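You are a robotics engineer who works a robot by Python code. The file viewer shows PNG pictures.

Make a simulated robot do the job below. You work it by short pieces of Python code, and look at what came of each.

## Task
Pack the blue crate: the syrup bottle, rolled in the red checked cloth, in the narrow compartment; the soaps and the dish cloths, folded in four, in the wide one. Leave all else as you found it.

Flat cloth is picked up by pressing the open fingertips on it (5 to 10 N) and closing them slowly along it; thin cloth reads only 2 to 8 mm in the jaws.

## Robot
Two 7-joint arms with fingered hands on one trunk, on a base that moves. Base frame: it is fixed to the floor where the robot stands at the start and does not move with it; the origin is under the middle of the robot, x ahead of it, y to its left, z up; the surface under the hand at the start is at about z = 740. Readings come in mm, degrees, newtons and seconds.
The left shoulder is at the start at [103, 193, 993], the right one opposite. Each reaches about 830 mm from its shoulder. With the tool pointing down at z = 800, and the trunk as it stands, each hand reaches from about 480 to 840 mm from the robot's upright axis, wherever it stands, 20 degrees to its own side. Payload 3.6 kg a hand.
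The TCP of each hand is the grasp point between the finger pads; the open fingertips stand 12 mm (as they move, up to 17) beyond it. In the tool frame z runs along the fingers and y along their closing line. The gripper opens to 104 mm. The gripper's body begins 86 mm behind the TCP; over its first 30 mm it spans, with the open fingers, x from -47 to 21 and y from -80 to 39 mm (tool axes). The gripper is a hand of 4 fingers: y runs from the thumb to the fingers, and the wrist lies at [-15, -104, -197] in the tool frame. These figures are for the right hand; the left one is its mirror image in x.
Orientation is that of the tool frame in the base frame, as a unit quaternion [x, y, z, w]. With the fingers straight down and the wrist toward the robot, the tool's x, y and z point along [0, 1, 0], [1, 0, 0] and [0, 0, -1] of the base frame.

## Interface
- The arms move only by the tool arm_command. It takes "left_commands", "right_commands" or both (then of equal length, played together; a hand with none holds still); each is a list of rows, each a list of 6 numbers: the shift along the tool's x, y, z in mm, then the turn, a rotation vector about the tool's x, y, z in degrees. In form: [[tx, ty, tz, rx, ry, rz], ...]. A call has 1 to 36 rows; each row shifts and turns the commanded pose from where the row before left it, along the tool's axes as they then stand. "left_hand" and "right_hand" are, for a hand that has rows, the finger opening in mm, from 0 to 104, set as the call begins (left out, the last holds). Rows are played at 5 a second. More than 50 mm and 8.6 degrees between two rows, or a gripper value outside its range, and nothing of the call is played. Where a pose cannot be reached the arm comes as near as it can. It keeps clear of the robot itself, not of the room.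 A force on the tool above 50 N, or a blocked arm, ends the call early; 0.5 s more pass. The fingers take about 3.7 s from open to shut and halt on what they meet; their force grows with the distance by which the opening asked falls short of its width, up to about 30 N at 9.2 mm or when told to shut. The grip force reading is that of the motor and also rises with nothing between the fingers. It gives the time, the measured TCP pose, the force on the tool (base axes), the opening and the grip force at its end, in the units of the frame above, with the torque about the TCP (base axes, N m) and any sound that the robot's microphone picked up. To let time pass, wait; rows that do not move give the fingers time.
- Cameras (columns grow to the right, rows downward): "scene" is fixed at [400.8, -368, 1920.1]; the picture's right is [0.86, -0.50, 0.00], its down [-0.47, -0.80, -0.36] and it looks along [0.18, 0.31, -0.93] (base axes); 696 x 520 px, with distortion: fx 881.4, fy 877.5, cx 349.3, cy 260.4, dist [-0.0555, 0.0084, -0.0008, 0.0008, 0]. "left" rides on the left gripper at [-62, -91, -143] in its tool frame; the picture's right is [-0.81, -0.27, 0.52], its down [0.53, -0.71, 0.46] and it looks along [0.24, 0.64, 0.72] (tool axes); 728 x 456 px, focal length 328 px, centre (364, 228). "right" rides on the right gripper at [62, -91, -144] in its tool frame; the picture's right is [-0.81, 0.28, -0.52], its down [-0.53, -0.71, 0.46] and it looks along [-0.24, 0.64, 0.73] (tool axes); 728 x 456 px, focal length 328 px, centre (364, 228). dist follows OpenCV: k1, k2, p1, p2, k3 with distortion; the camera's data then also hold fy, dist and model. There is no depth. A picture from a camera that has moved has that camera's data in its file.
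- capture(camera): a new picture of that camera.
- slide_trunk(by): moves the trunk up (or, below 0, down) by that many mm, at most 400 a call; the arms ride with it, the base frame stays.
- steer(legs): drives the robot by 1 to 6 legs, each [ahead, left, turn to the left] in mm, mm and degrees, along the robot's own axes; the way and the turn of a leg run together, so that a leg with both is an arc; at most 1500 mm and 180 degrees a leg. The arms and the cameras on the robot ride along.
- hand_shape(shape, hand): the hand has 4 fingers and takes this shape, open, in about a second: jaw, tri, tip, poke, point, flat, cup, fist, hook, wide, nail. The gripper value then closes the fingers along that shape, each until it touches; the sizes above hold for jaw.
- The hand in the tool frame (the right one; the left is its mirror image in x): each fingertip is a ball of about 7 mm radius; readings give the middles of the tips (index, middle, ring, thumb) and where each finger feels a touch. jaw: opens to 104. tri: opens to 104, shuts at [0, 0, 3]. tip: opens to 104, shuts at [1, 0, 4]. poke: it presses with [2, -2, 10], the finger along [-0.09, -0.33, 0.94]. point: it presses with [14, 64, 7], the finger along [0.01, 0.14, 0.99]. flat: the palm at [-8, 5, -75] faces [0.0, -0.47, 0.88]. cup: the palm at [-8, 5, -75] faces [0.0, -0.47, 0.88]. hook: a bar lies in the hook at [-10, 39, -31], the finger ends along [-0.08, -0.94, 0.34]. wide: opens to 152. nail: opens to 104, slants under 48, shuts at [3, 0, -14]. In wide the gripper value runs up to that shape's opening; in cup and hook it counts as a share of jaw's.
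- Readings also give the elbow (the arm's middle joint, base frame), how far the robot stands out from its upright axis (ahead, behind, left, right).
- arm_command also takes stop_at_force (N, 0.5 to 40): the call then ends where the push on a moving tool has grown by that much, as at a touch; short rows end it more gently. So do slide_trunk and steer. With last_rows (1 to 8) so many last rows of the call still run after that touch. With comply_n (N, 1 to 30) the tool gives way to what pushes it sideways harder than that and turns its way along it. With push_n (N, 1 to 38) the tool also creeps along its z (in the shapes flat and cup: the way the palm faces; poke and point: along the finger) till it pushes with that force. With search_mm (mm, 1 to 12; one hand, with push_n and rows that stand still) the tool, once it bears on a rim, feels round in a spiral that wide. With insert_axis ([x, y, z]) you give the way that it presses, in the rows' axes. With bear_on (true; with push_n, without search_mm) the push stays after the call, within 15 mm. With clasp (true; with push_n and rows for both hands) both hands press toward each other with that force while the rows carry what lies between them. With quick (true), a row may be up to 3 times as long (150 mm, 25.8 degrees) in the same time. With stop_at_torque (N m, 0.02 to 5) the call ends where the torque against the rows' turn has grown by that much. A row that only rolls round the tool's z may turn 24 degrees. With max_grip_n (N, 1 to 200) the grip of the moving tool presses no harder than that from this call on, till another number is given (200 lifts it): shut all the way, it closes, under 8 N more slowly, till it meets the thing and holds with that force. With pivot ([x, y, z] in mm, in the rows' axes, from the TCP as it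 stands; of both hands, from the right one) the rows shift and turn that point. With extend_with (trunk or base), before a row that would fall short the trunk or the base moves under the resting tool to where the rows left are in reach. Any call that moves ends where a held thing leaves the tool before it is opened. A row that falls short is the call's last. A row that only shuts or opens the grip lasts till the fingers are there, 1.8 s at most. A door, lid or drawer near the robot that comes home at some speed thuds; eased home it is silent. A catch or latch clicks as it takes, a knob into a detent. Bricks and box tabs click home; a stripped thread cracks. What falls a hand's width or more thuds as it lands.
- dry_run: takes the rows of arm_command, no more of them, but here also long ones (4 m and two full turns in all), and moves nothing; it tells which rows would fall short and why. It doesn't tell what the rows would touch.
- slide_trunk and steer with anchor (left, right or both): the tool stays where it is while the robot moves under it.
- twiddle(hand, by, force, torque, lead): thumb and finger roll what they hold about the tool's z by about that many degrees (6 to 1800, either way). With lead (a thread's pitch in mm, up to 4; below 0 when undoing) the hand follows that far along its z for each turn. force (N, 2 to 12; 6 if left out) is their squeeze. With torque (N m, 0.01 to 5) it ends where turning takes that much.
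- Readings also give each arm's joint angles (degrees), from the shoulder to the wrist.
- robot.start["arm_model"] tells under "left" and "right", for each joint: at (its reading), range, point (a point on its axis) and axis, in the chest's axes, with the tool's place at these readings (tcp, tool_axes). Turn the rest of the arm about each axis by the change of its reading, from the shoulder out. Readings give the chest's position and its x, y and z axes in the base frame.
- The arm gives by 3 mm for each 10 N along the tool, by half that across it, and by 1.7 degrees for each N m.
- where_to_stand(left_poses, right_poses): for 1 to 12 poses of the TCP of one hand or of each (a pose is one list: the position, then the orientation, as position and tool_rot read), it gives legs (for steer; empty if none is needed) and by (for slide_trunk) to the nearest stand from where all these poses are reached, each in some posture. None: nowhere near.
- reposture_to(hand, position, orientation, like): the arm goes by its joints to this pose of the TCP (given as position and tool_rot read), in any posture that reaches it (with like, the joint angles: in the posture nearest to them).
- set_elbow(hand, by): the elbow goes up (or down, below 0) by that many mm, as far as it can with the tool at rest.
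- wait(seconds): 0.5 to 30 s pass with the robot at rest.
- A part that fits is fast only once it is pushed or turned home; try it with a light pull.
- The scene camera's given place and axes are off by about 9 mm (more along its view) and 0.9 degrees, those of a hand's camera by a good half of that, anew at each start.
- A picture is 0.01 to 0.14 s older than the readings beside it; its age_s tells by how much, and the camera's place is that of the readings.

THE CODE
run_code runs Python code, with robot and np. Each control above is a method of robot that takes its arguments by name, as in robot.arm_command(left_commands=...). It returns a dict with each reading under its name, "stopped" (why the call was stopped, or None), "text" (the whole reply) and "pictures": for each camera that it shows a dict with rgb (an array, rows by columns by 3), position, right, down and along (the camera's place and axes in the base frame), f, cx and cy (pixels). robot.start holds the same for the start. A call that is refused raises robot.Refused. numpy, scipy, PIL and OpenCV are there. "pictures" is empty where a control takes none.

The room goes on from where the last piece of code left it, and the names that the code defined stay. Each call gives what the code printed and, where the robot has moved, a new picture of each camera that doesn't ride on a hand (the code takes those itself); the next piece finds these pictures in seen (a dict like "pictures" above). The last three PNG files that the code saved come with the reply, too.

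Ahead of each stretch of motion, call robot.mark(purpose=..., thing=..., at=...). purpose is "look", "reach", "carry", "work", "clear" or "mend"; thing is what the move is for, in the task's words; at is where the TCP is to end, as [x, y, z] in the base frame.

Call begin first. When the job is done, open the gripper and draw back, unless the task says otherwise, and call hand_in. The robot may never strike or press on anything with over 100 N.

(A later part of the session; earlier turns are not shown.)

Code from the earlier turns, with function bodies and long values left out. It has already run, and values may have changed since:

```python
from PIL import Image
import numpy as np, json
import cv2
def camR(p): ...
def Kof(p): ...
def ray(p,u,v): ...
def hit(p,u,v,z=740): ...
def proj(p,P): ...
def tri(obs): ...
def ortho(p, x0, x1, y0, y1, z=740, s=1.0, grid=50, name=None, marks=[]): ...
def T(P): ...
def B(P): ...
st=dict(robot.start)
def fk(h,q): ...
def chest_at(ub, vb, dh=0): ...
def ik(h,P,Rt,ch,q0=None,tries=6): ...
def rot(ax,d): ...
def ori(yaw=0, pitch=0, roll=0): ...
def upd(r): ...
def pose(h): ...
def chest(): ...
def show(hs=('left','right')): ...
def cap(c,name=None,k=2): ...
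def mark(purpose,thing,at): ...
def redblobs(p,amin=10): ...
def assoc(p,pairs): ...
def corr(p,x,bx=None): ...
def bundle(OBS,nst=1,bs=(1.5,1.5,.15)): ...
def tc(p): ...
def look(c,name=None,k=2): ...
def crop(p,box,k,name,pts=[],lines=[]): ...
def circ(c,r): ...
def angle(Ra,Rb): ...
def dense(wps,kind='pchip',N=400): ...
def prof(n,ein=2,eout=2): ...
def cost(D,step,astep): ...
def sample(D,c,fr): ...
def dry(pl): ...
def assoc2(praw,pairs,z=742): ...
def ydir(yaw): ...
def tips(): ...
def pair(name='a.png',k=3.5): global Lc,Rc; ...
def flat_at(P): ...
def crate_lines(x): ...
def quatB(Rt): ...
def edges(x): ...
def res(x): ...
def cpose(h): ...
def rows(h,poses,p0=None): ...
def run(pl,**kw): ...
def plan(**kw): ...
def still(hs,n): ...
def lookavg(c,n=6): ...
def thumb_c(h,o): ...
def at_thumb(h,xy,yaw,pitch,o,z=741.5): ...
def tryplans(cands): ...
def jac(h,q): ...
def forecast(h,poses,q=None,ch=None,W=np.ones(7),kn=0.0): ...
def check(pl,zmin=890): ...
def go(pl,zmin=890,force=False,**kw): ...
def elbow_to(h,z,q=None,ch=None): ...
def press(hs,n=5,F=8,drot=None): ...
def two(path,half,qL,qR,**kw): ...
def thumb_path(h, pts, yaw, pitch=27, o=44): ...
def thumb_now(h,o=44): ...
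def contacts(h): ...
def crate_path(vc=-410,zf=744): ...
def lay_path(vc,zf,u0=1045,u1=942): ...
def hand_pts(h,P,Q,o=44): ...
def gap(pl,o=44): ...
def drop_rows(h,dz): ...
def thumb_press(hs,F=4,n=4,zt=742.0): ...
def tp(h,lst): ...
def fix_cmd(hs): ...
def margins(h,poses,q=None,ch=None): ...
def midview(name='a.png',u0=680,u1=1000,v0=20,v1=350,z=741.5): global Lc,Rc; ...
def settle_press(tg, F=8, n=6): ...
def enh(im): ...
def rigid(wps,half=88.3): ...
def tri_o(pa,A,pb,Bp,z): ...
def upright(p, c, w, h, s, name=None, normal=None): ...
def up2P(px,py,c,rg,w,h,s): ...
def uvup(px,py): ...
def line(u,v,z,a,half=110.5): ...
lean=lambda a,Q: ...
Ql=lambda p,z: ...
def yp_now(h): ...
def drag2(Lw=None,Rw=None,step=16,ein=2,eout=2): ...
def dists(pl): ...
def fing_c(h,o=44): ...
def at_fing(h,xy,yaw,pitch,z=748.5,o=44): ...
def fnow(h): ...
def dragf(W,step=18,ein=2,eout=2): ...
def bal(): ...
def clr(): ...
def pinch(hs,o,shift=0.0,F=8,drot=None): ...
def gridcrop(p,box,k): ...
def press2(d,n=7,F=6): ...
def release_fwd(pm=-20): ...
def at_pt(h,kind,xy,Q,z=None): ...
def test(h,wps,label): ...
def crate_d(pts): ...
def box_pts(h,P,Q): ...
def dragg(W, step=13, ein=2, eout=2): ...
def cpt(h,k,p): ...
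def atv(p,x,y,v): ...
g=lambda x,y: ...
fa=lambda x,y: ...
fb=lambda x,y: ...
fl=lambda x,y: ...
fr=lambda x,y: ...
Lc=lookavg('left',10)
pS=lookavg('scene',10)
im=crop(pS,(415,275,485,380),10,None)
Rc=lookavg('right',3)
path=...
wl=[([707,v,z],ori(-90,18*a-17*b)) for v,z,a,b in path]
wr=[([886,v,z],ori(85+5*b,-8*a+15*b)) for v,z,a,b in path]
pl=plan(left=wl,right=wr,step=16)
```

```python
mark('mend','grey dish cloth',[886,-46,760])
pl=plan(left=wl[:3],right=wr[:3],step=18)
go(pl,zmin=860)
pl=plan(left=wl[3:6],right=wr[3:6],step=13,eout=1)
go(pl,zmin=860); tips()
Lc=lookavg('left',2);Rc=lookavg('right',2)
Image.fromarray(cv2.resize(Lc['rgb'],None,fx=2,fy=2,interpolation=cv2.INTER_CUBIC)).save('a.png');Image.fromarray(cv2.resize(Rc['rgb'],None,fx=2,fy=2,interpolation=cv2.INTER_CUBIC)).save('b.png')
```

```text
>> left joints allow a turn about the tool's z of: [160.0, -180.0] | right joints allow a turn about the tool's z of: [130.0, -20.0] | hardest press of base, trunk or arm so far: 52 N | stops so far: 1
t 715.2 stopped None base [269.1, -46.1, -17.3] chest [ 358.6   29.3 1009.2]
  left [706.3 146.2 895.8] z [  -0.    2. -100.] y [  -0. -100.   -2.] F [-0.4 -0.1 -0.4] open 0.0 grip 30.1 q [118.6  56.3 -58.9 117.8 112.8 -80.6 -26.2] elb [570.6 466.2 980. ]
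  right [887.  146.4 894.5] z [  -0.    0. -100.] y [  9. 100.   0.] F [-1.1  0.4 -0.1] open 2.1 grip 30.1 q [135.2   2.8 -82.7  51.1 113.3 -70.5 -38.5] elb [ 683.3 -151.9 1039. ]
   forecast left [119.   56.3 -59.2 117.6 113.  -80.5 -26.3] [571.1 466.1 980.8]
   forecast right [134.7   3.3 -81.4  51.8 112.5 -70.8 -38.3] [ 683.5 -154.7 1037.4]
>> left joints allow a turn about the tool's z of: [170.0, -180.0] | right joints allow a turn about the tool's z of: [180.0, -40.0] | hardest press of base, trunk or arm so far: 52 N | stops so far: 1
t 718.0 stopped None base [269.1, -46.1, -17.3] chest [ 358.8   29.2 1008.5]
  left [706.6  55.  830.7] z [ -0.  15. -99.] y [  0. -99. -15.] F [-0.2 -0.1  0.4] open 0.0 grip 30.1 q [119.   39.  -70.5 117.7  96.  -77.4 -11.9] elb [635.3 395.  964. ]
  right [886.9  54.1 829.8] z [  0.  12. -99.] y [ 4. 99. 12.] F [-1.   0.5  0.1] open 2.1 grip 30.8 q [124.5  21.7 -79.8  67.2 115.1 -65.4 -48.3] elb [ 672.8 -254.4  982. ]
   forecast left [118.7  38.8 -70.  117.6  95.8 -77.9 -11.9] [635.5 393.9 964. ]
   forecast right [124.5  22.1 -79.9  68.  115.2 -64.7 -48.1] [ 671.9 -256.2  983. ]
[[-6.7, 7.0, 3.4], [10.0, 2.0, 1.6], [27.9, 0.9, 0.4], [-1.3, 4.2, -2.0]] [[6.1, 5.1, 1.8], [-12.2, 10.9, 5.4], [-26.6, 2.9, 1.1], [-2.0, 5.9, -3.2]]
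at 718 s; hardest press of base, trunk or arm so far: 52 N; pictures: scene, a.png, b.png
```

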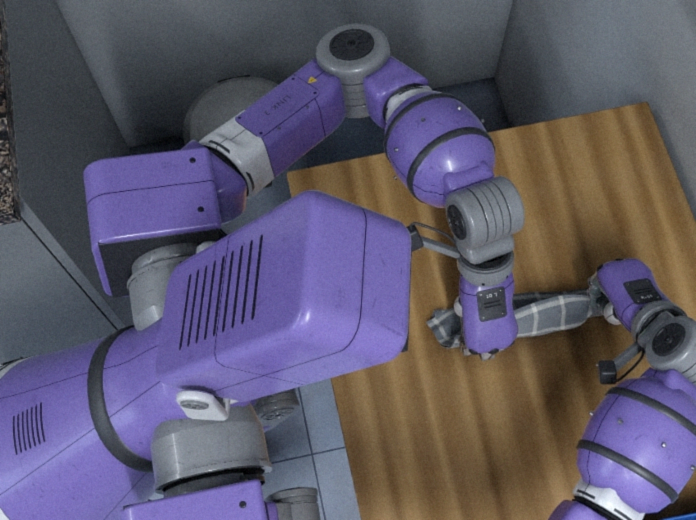

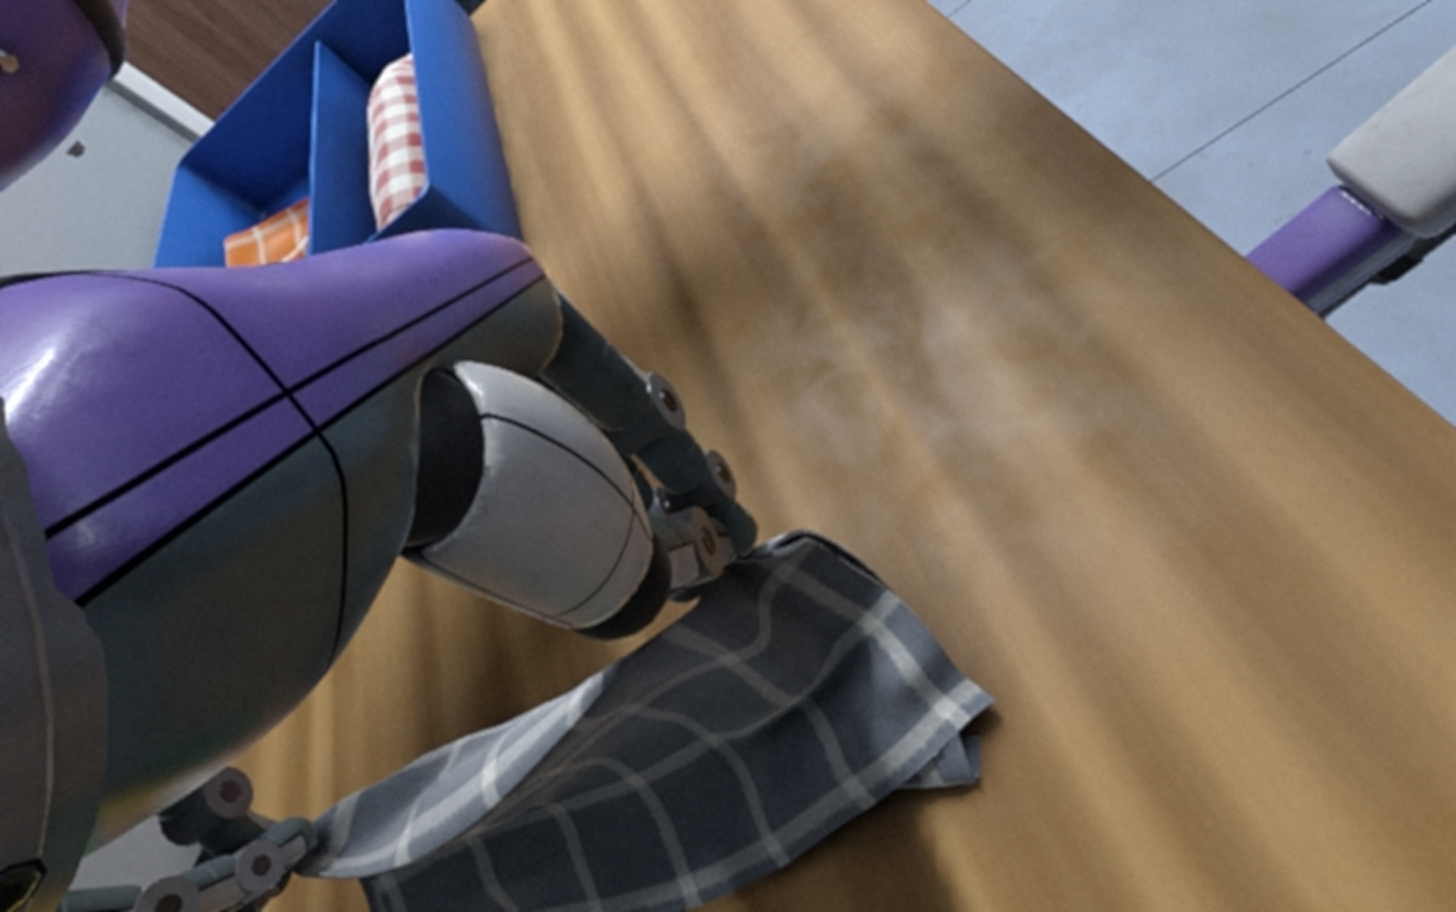

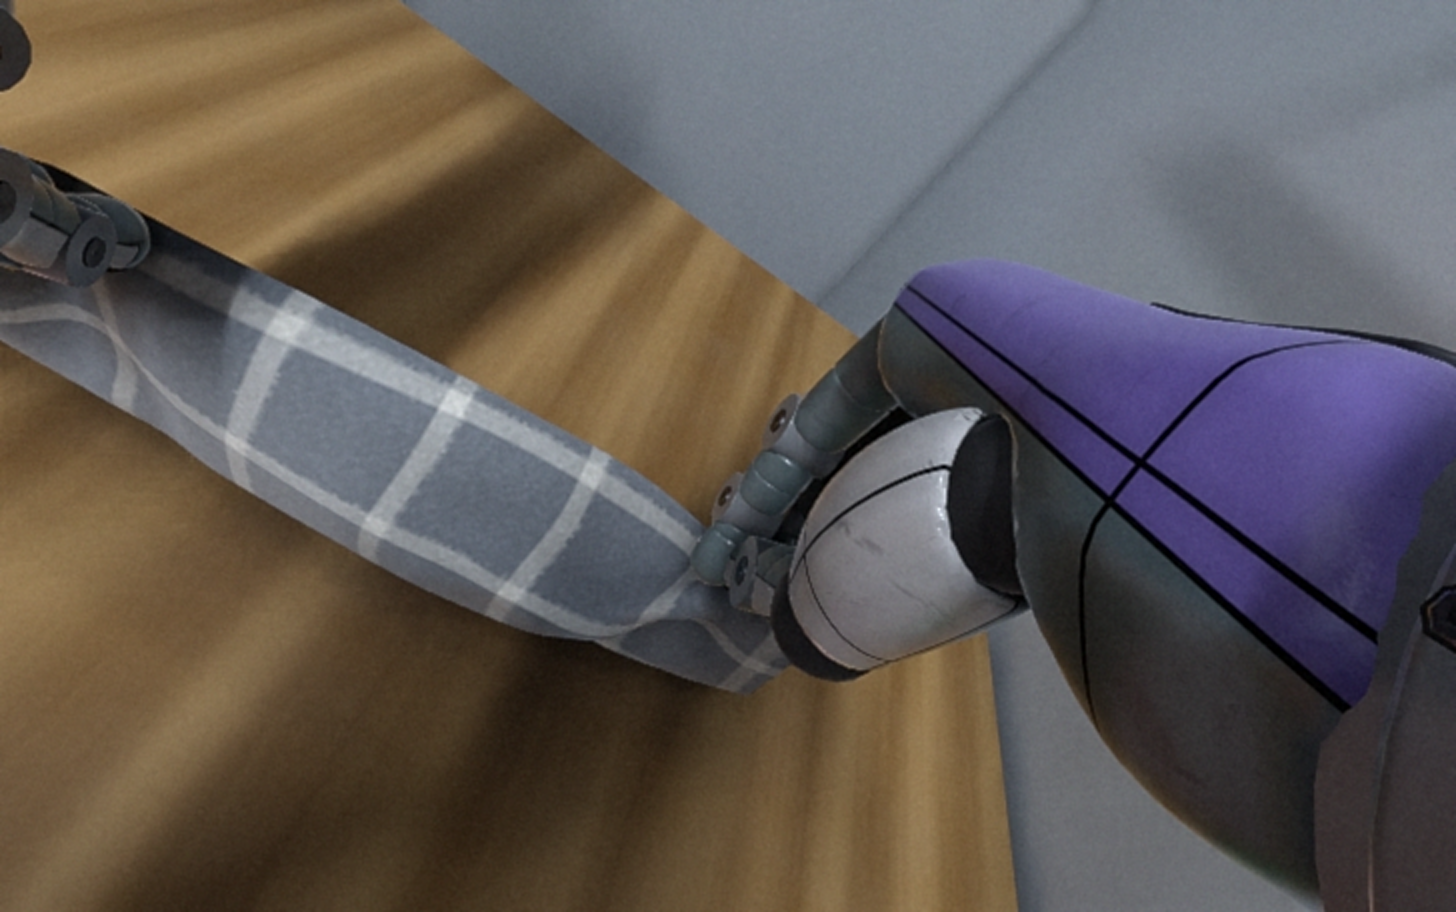

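```python
pl=plan(left=wl[6:],right=wr[6:],step=14,ein=1)
go(pl,zmin=860); tips()
pS=lookavg('scene',4); ortho(pS,620,980,-120,180,744,2.6,name='c.png');
Lc=lookavg('left',3);Rc=lookavg('right',3)
Image.fromarray(cv2.resize(Lc['rgb'],None,fx=2,fy=2,interpolation=cv2.INTER_CUBIC)).save('a.png');Image.fromarray(cv2.resize(Rc['rgb'],None,fx=2,fy=2,interpolation=cv2.INTER_CUBIC)).save('b.png')
```

```text
>> left joints allow a turn about the tool's z of: [100.0, -140.0] | right joints allow a turn about the tool's z of: [230.0, -40.0] | hardest press of base, trunk or arm so far: 52 N | stops so far: 1
t 720.7 stopped None base [269.1, -46.2, -17.3] chest [ 358.8   29.4 1008.3]
  left [707.  -46.1 758. ] z [  0.  29. -96.] y [  0. -96. -29.] F [-0.  -0.2  1.1] open 0.0 grip 29.7 q [117.9  16.7 -82.1 104.8  82.5 -77.   -2.7] elb [679.3 281.9 945. ]
  right [886.4 -46.2 758.2] z [ -0.  25. -97.] y [-0. 97. 25.] F [-0.9  0.7  0.2] open 1.7 grip 30.1 q [111.7  33.7 -73.4  66.1 121.8 -68.  -69.7] elb [ 638.  -315.2  926. ]
   forecast left [117.9  16.5 -81.9 104.6  82.7 -77.4  -2.8] [679.5 280.6 945.8]
   forecast right [111.8  34.1 -73.9  66.5 122.7 -67.3 -69.9] [ 637.4 -317.2  926.9]
[[-6.7, 7.0, 3.4], [10.0, 2.0, 1.6], [27.9, 0.9, 0.4], [-1.3, 4.2, -2.0]] [[5.2, 3.9, 1.6], [-12.2, 10.9, 5.4], [-26.6, 2.9, 1.1], [-2.1, 4.1, -2.8]]
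at 721 s; hardest press of base, trunk or arm so far: 52 N; pictures: scene, c.png, a.png, b.png
```

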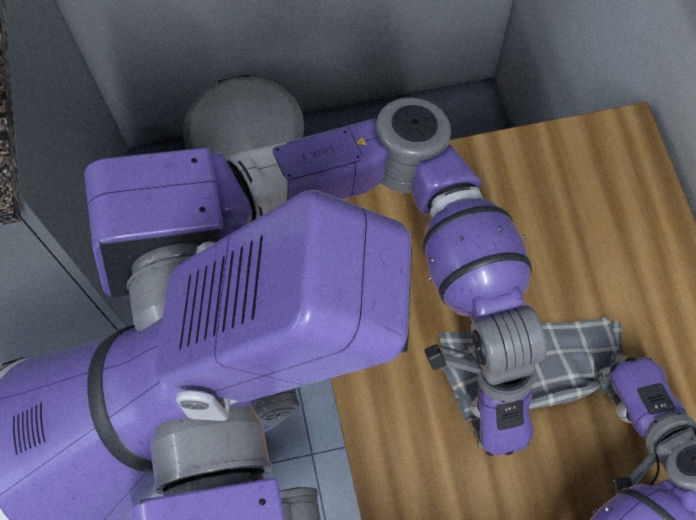

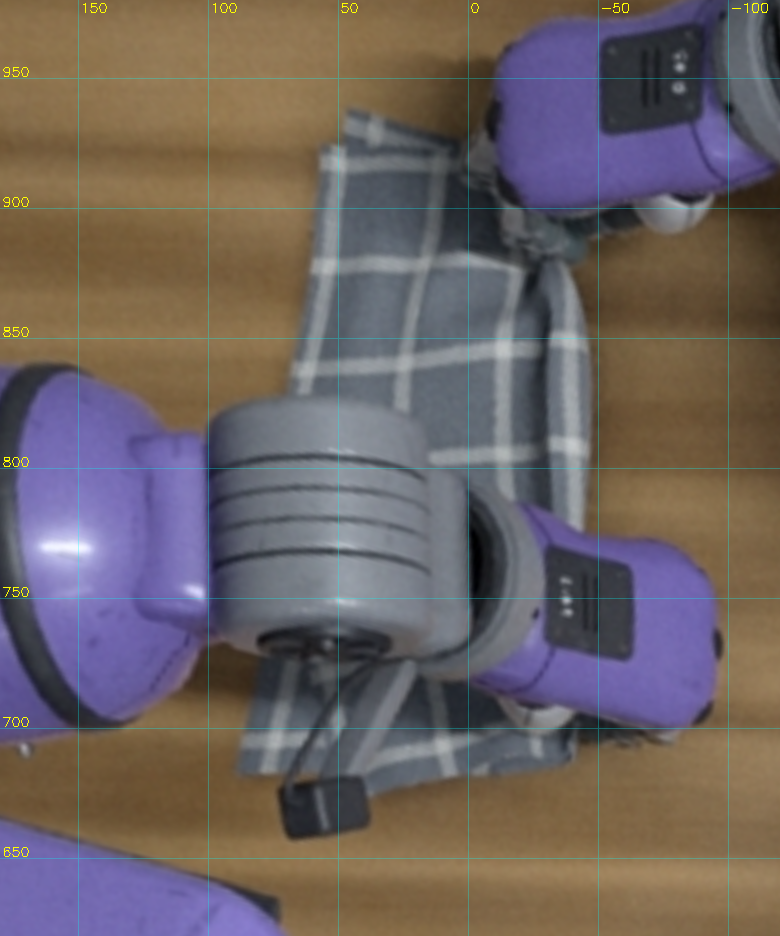

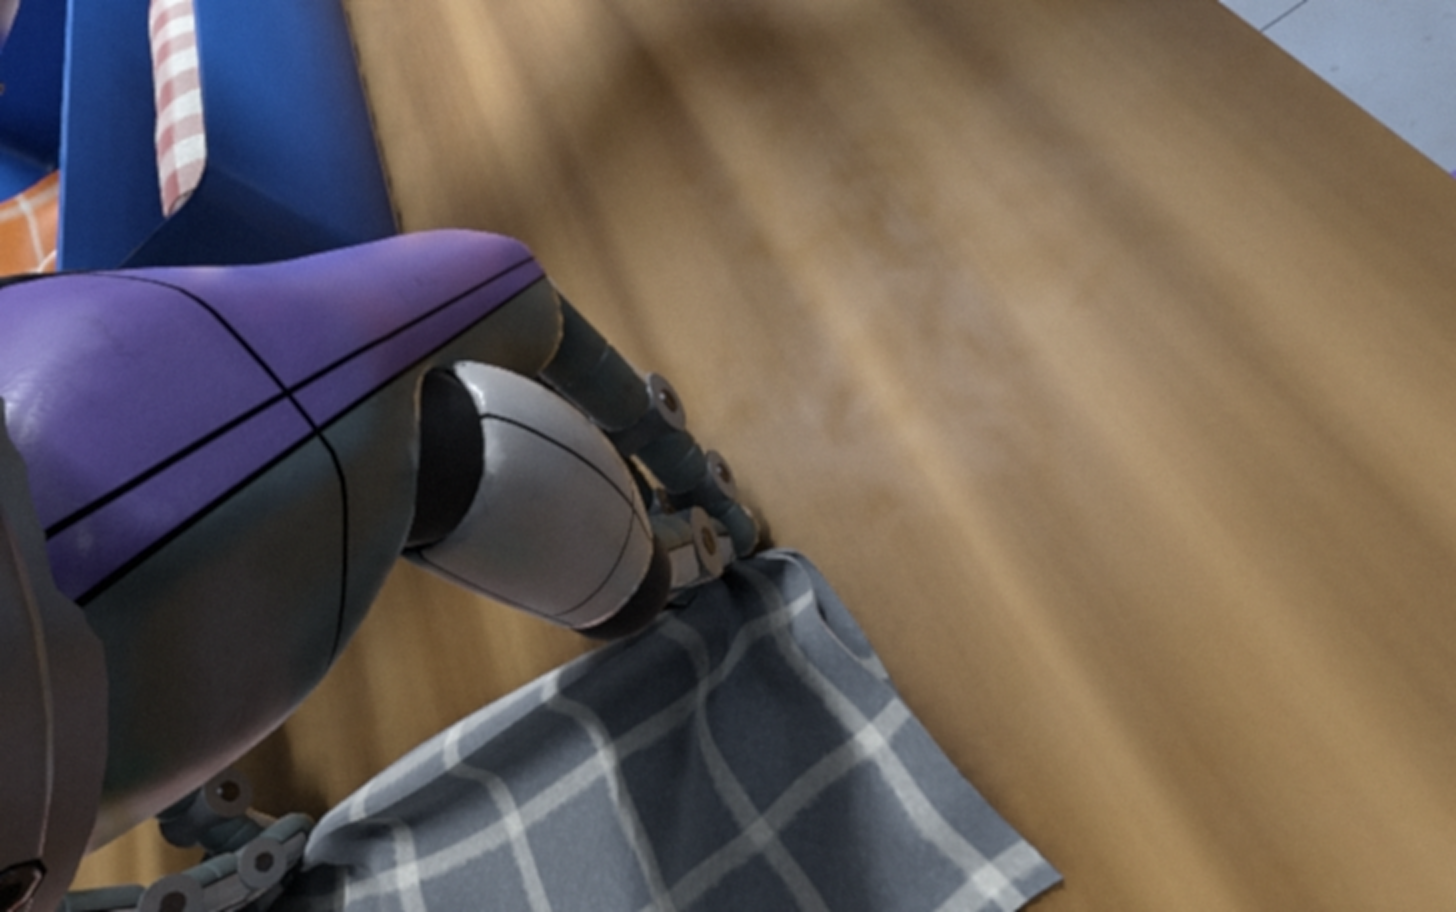

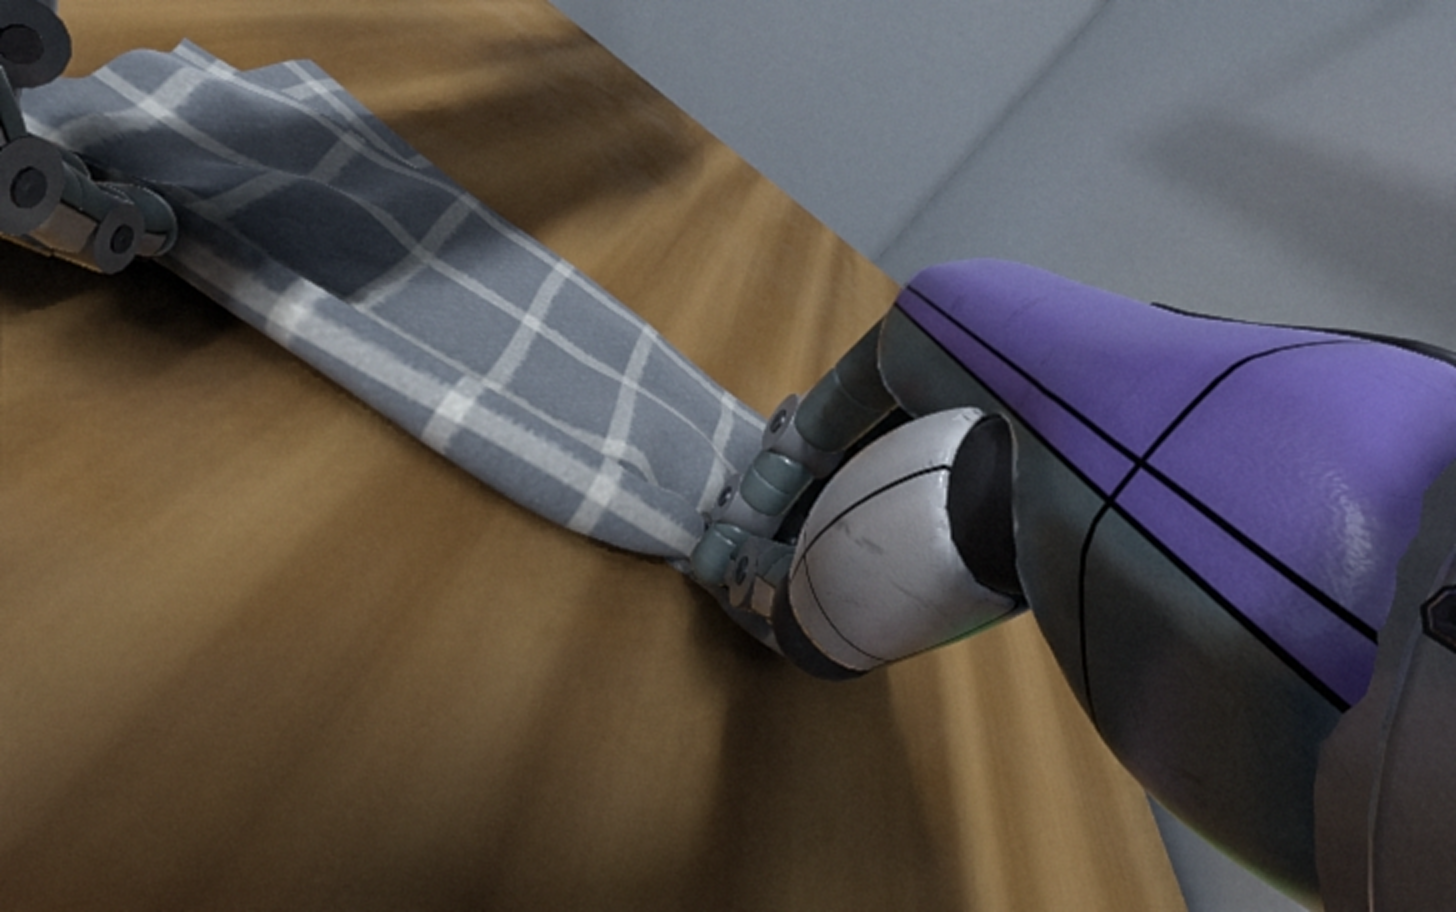

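```python
mark('clear','grey dish cloth',[886,-86,818])
pl=plan(left=[([707,-54,766],ori(-90,-17)),([707,-66,779],ori(-90,-14)),([705,-78,822],ori(-90,-6))],right=[([886,-54,766],ori(90,15)),([886,-66,779],ori(90,12)),([886,-80,822],ori(86,4))],n=9,ein=4)
go(pl,zmin=860,lh=32,rh=34); tips()
Lc=lookavg('left',3);Rc=lookavg('right',3)
Image.fromarray(cv2.resize(Rc['rgb'],None,fx=2,fy=2,interpolation=cv2.INTER_CUBIC)).save('b.png')
pS=lookavg('scene',4); ortho(pS,620,980,-120,180,744,2.6,name='c.png');
```

```text
>> left joints allow a turn about the tool's z of: [110.0, -160.0] | right joints allow a turn about the tool's z of: [220.0, -50.0] | hardest press of base, trunk or arm so far: 52 N | stops so far: 1
t 722.9 stopped None base [269.1, -46.2, -17.3] chest [ 358.8   29.3 1008.2]
  left [704.5 -77.3 821.1] z [ -0.  11. -99.] y [ -0. -99. -11.] F [-0.4 -0.2  0. ] open 33.2 grip 0.0 q [119.   16.8 -74.  106.1  86.4 -74.3  -2.2] elb [680.9 283.5 955. ]
  right [886.8 -79.8 821. ] z [   1.    7. -100.] y [  7. 100.   7.] F [-0.9  0.5 -0.1] open 35.0 grip 0.0 q [123.2  36.9 -78.1  71.3 116.4 -72.7 -56.2] elb [ 638.3 -329.8  979. ]
   forecast left [119.6  16.8 -74.5 106.   86.7 -73.7  -2.1] [680.8 283.1 958.1]
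   forecast right [122.6  37.1 -77.1  71.6 115.9 -73.  -55.7] [ 637.4 -330.6  976.9]
[[-6.2, 23.1, 3.7], [11.0, 22.4, 2.7], [27.7, 24.0, 0.4], [0.3, -23.9, 4.1]] [[6.0, 23.3, 3.4], [-10.8, 24.1, 4.6], [-26.4, 24.2, 0.2], [-0.1, -24.3, 2.7]]
at 723 s; hardest press of base, trunk or arm so far: 52 N; pictures: scene, b.png, c.png
```

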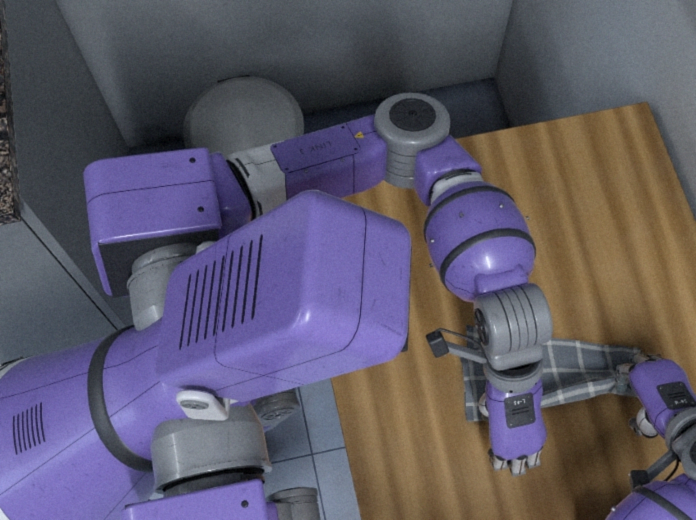

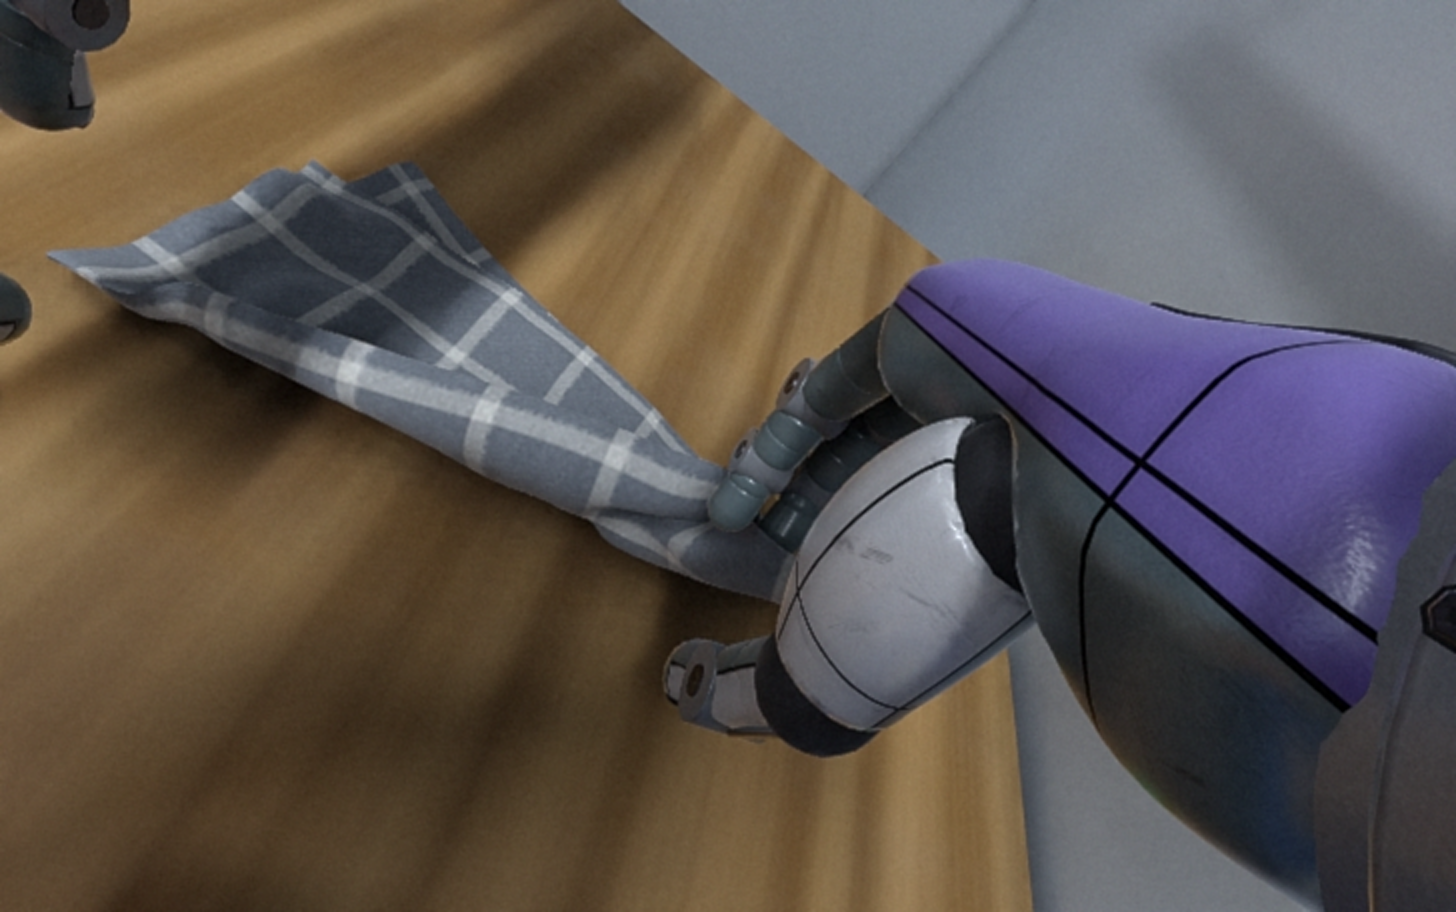

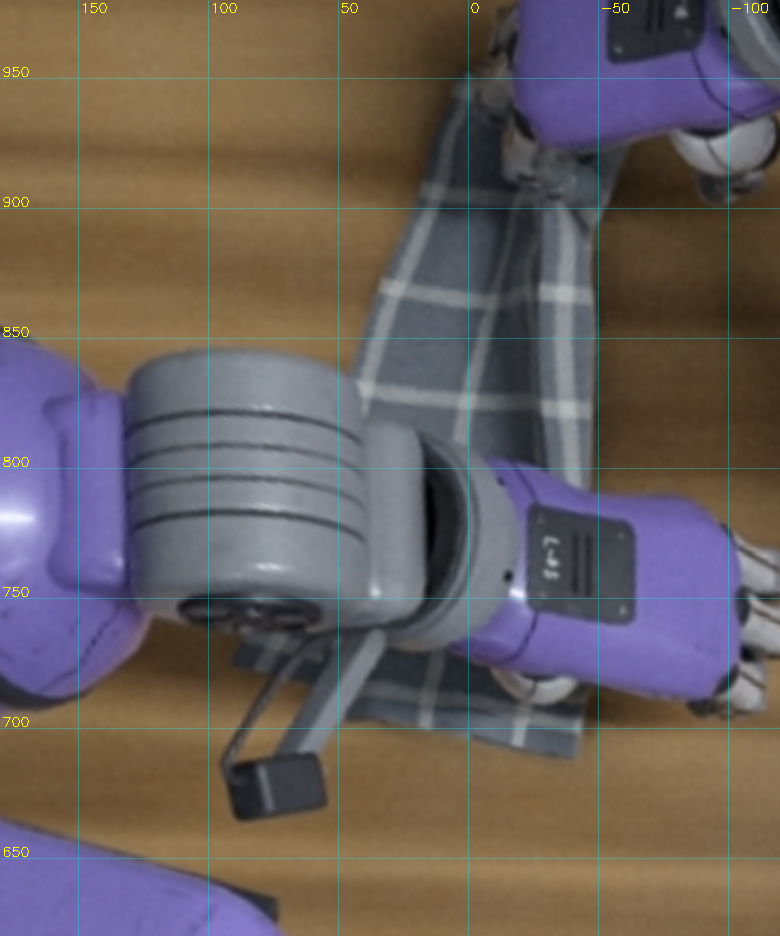

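```python
Lc=lookavg('left',6);Rc=lookavg('right',6)
im=crop(Lc,(0,300,300,456),4,None); Image.fromarray(np.clip((im.astype(float)-10)*1.8,0,255).astype(np.uint8)).save('a.png')
im=crop(Rc,(280,180,430,320),7,None); Image.fromarray(np.clip((im.astype(float)-10)*1.5,0,255).astype(np.uint8)).save('b.png')
pS=lookavg('scene',6); im=crop(pS,(570,325,680,425),9,None); Image.fromarray(np.clip((im.astype(float)-20)*1.7,0,255).astype(np.uint8)).save('c.png')
print(st['right_touch'])
```

```text
None
at 723 s; hardest press of base, trunk or arm so far: 52 N; pictures: a.png, b.png, c.png
```

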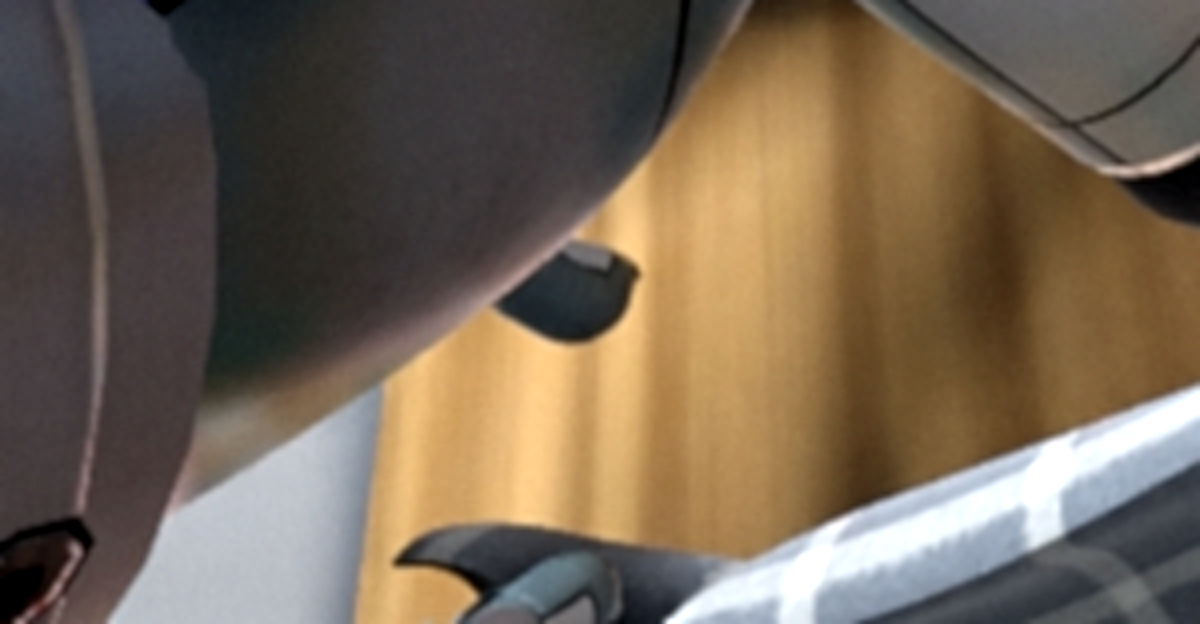

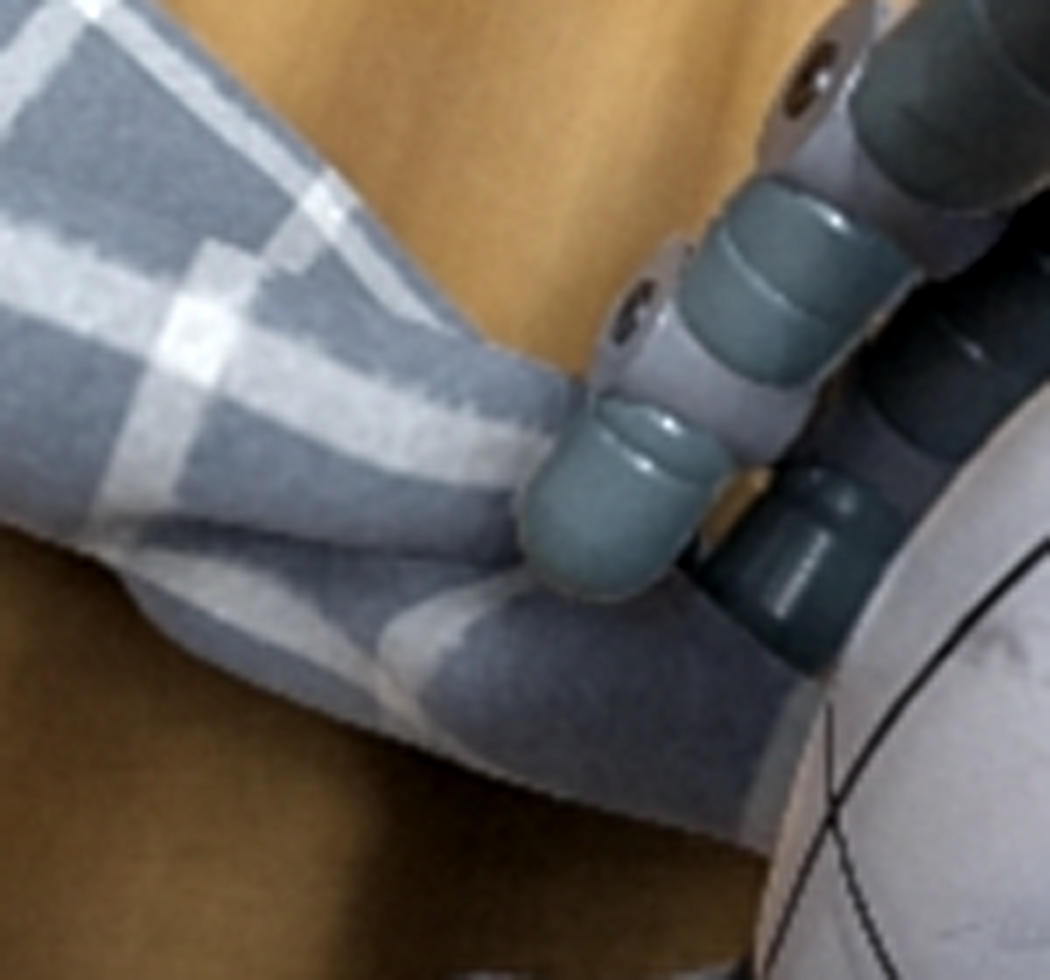

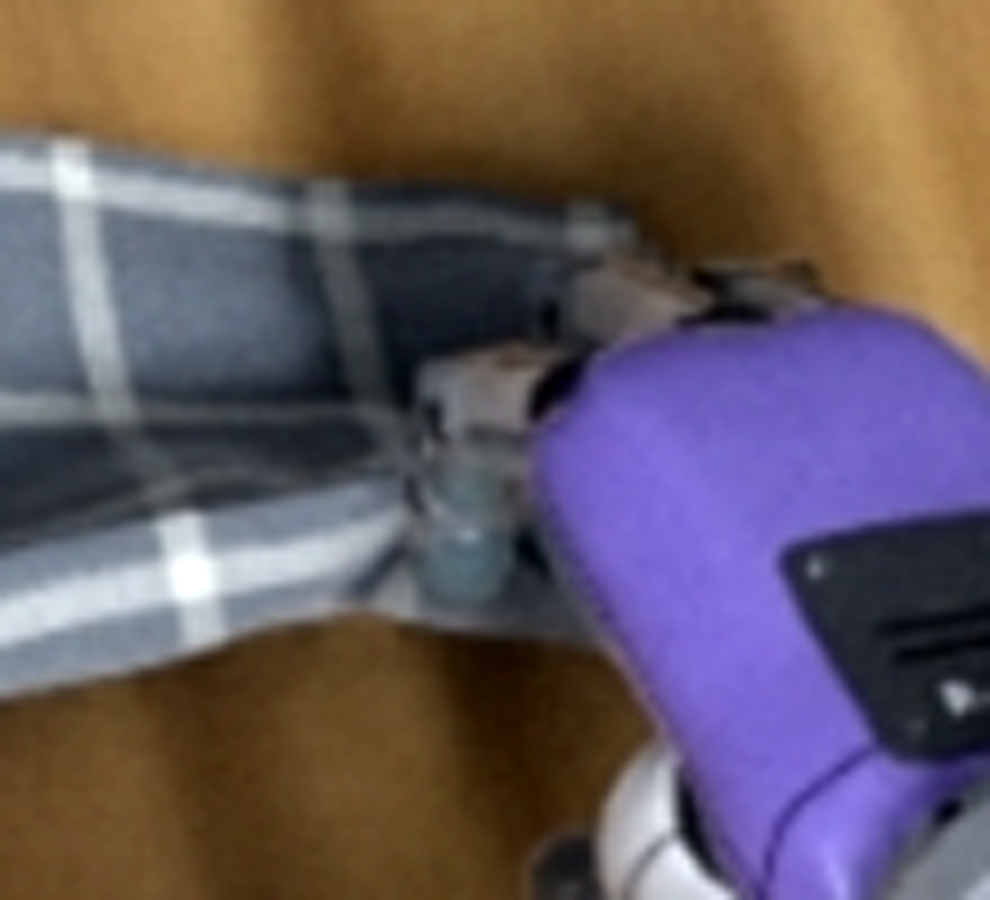

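```python
wr=[([882,-105,795],ori(83,0)),([877,-128,770],ori(80,-3)),([875,-134,761],ori(80,-3))]
QL=ori(-95,-15)
wl=[([735,-55,822],ori(-92,-10)),([765,-32,805],QL),([772,-30,783],QL)]
pl=plan(left=wl,right=wr,n=9); print(gap(pl,34),[round(crate_d(box_pts('right',*p))) for p in pl['right']],check(pl,860))
```

```text
[108, 104, 101, 101, 103, 95, 86, 83, 82] [98, 91, 82, 72, 64, 55, 48, 43, 41] {'left': (array([119. ,  16.6, -77.1,  91. ,  89.5, -79.8, -22. ]), array([680.6, 281.6, 953.5]), array([ 791.3,   18.3, 1000.5])), 'right': (array([119.9,  43.7, -82.5,  77.1, 110.1, -68.1, -52.5]), array([ 615.3, -359.9,  964.5]), array([ 873.5, -229.2,  963.5]))}
at 723 s; hardest press of base, trunk or arm so far: 52 N; pictures: none, as the robot has not moved
```

```python
mark('mend','grey dish cloth',[875,-134,761])
go(pl,zmin=860); tips()
Lc=lookavg('left',3);Rc=lookavg('right',3)
Image.fromarray(cv2.resize(Rc['rgb'],None,fx=2,fy=2,interpolation=cv2.INTER_CUBIC)).save('b.png')
Image.fromarray(cv2.resize(Lc['rgb'],None,fx=2,fy=2,interpolation=cv2.INTER_CUBIC)).save('a.png')
midview('c.png',660,970,-190,120,z=746)
```

```text
>> left joints allow a turn about the tool's z of: [90.0, -170.0] | right joints allow a turn about the tool's z of: [110.0, -70.0] | hardest press of base, trunk or arm so far: 52 N | stops so far: 1
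t 725.2 stopped None base [269.1, -46.2, -17.3] chest [ 358.7   29.3 1008.5]
  left [771.9 -29.8 781.4] z [  2.  26. -97.] y [ -8. -96. -26.] F [-0.4 -0.4  0.7] open 33.2 grip 0.1 q [119.   16.8 -77.5  91.1  89.5 -79.4 -21.9] elb [680.2 282.2 954. ]
  right [ 875.8 -135.1  760.1] z [  -1.   -6. -100.] y [17. 98. -6.] F [-1.1  0.5 -0.2] open 35.0 grip 0.0 q [119.1  43.6 -81.2  76.9 109.1 -68.8 -52.6] elb [ 614.8 -358.9  962.1]
   forecast left [119.   16.6 -77.1  91.   89.5 -79.8 -22. ] [680.6 281.6 953.5]
   forecast right [119.9  43.7 -82.5  77.1 110.1 -68.1 -52.5] [ 615.3 -359.9  964.5]
[[-6.2, 23.1, 3.7], [10.9, 24.4, 3.0], [27.7, 24.0, 0.4], [0.3, -23.9, 4.1]] [[6.0, 23.3, 3.4], [-10.8, 24.1, 4.6], [-26.4, 24.2, 0.2], [-0.1, -24.3, 2.7]]
left mid [773.4 -28.9 777.8]
right mid [ 876.9 -135.8  756.8]
at 725 s; hardest press of base, trunk or arm so far: 52 N; pictures: scene, b.png, a.png, c.png
```

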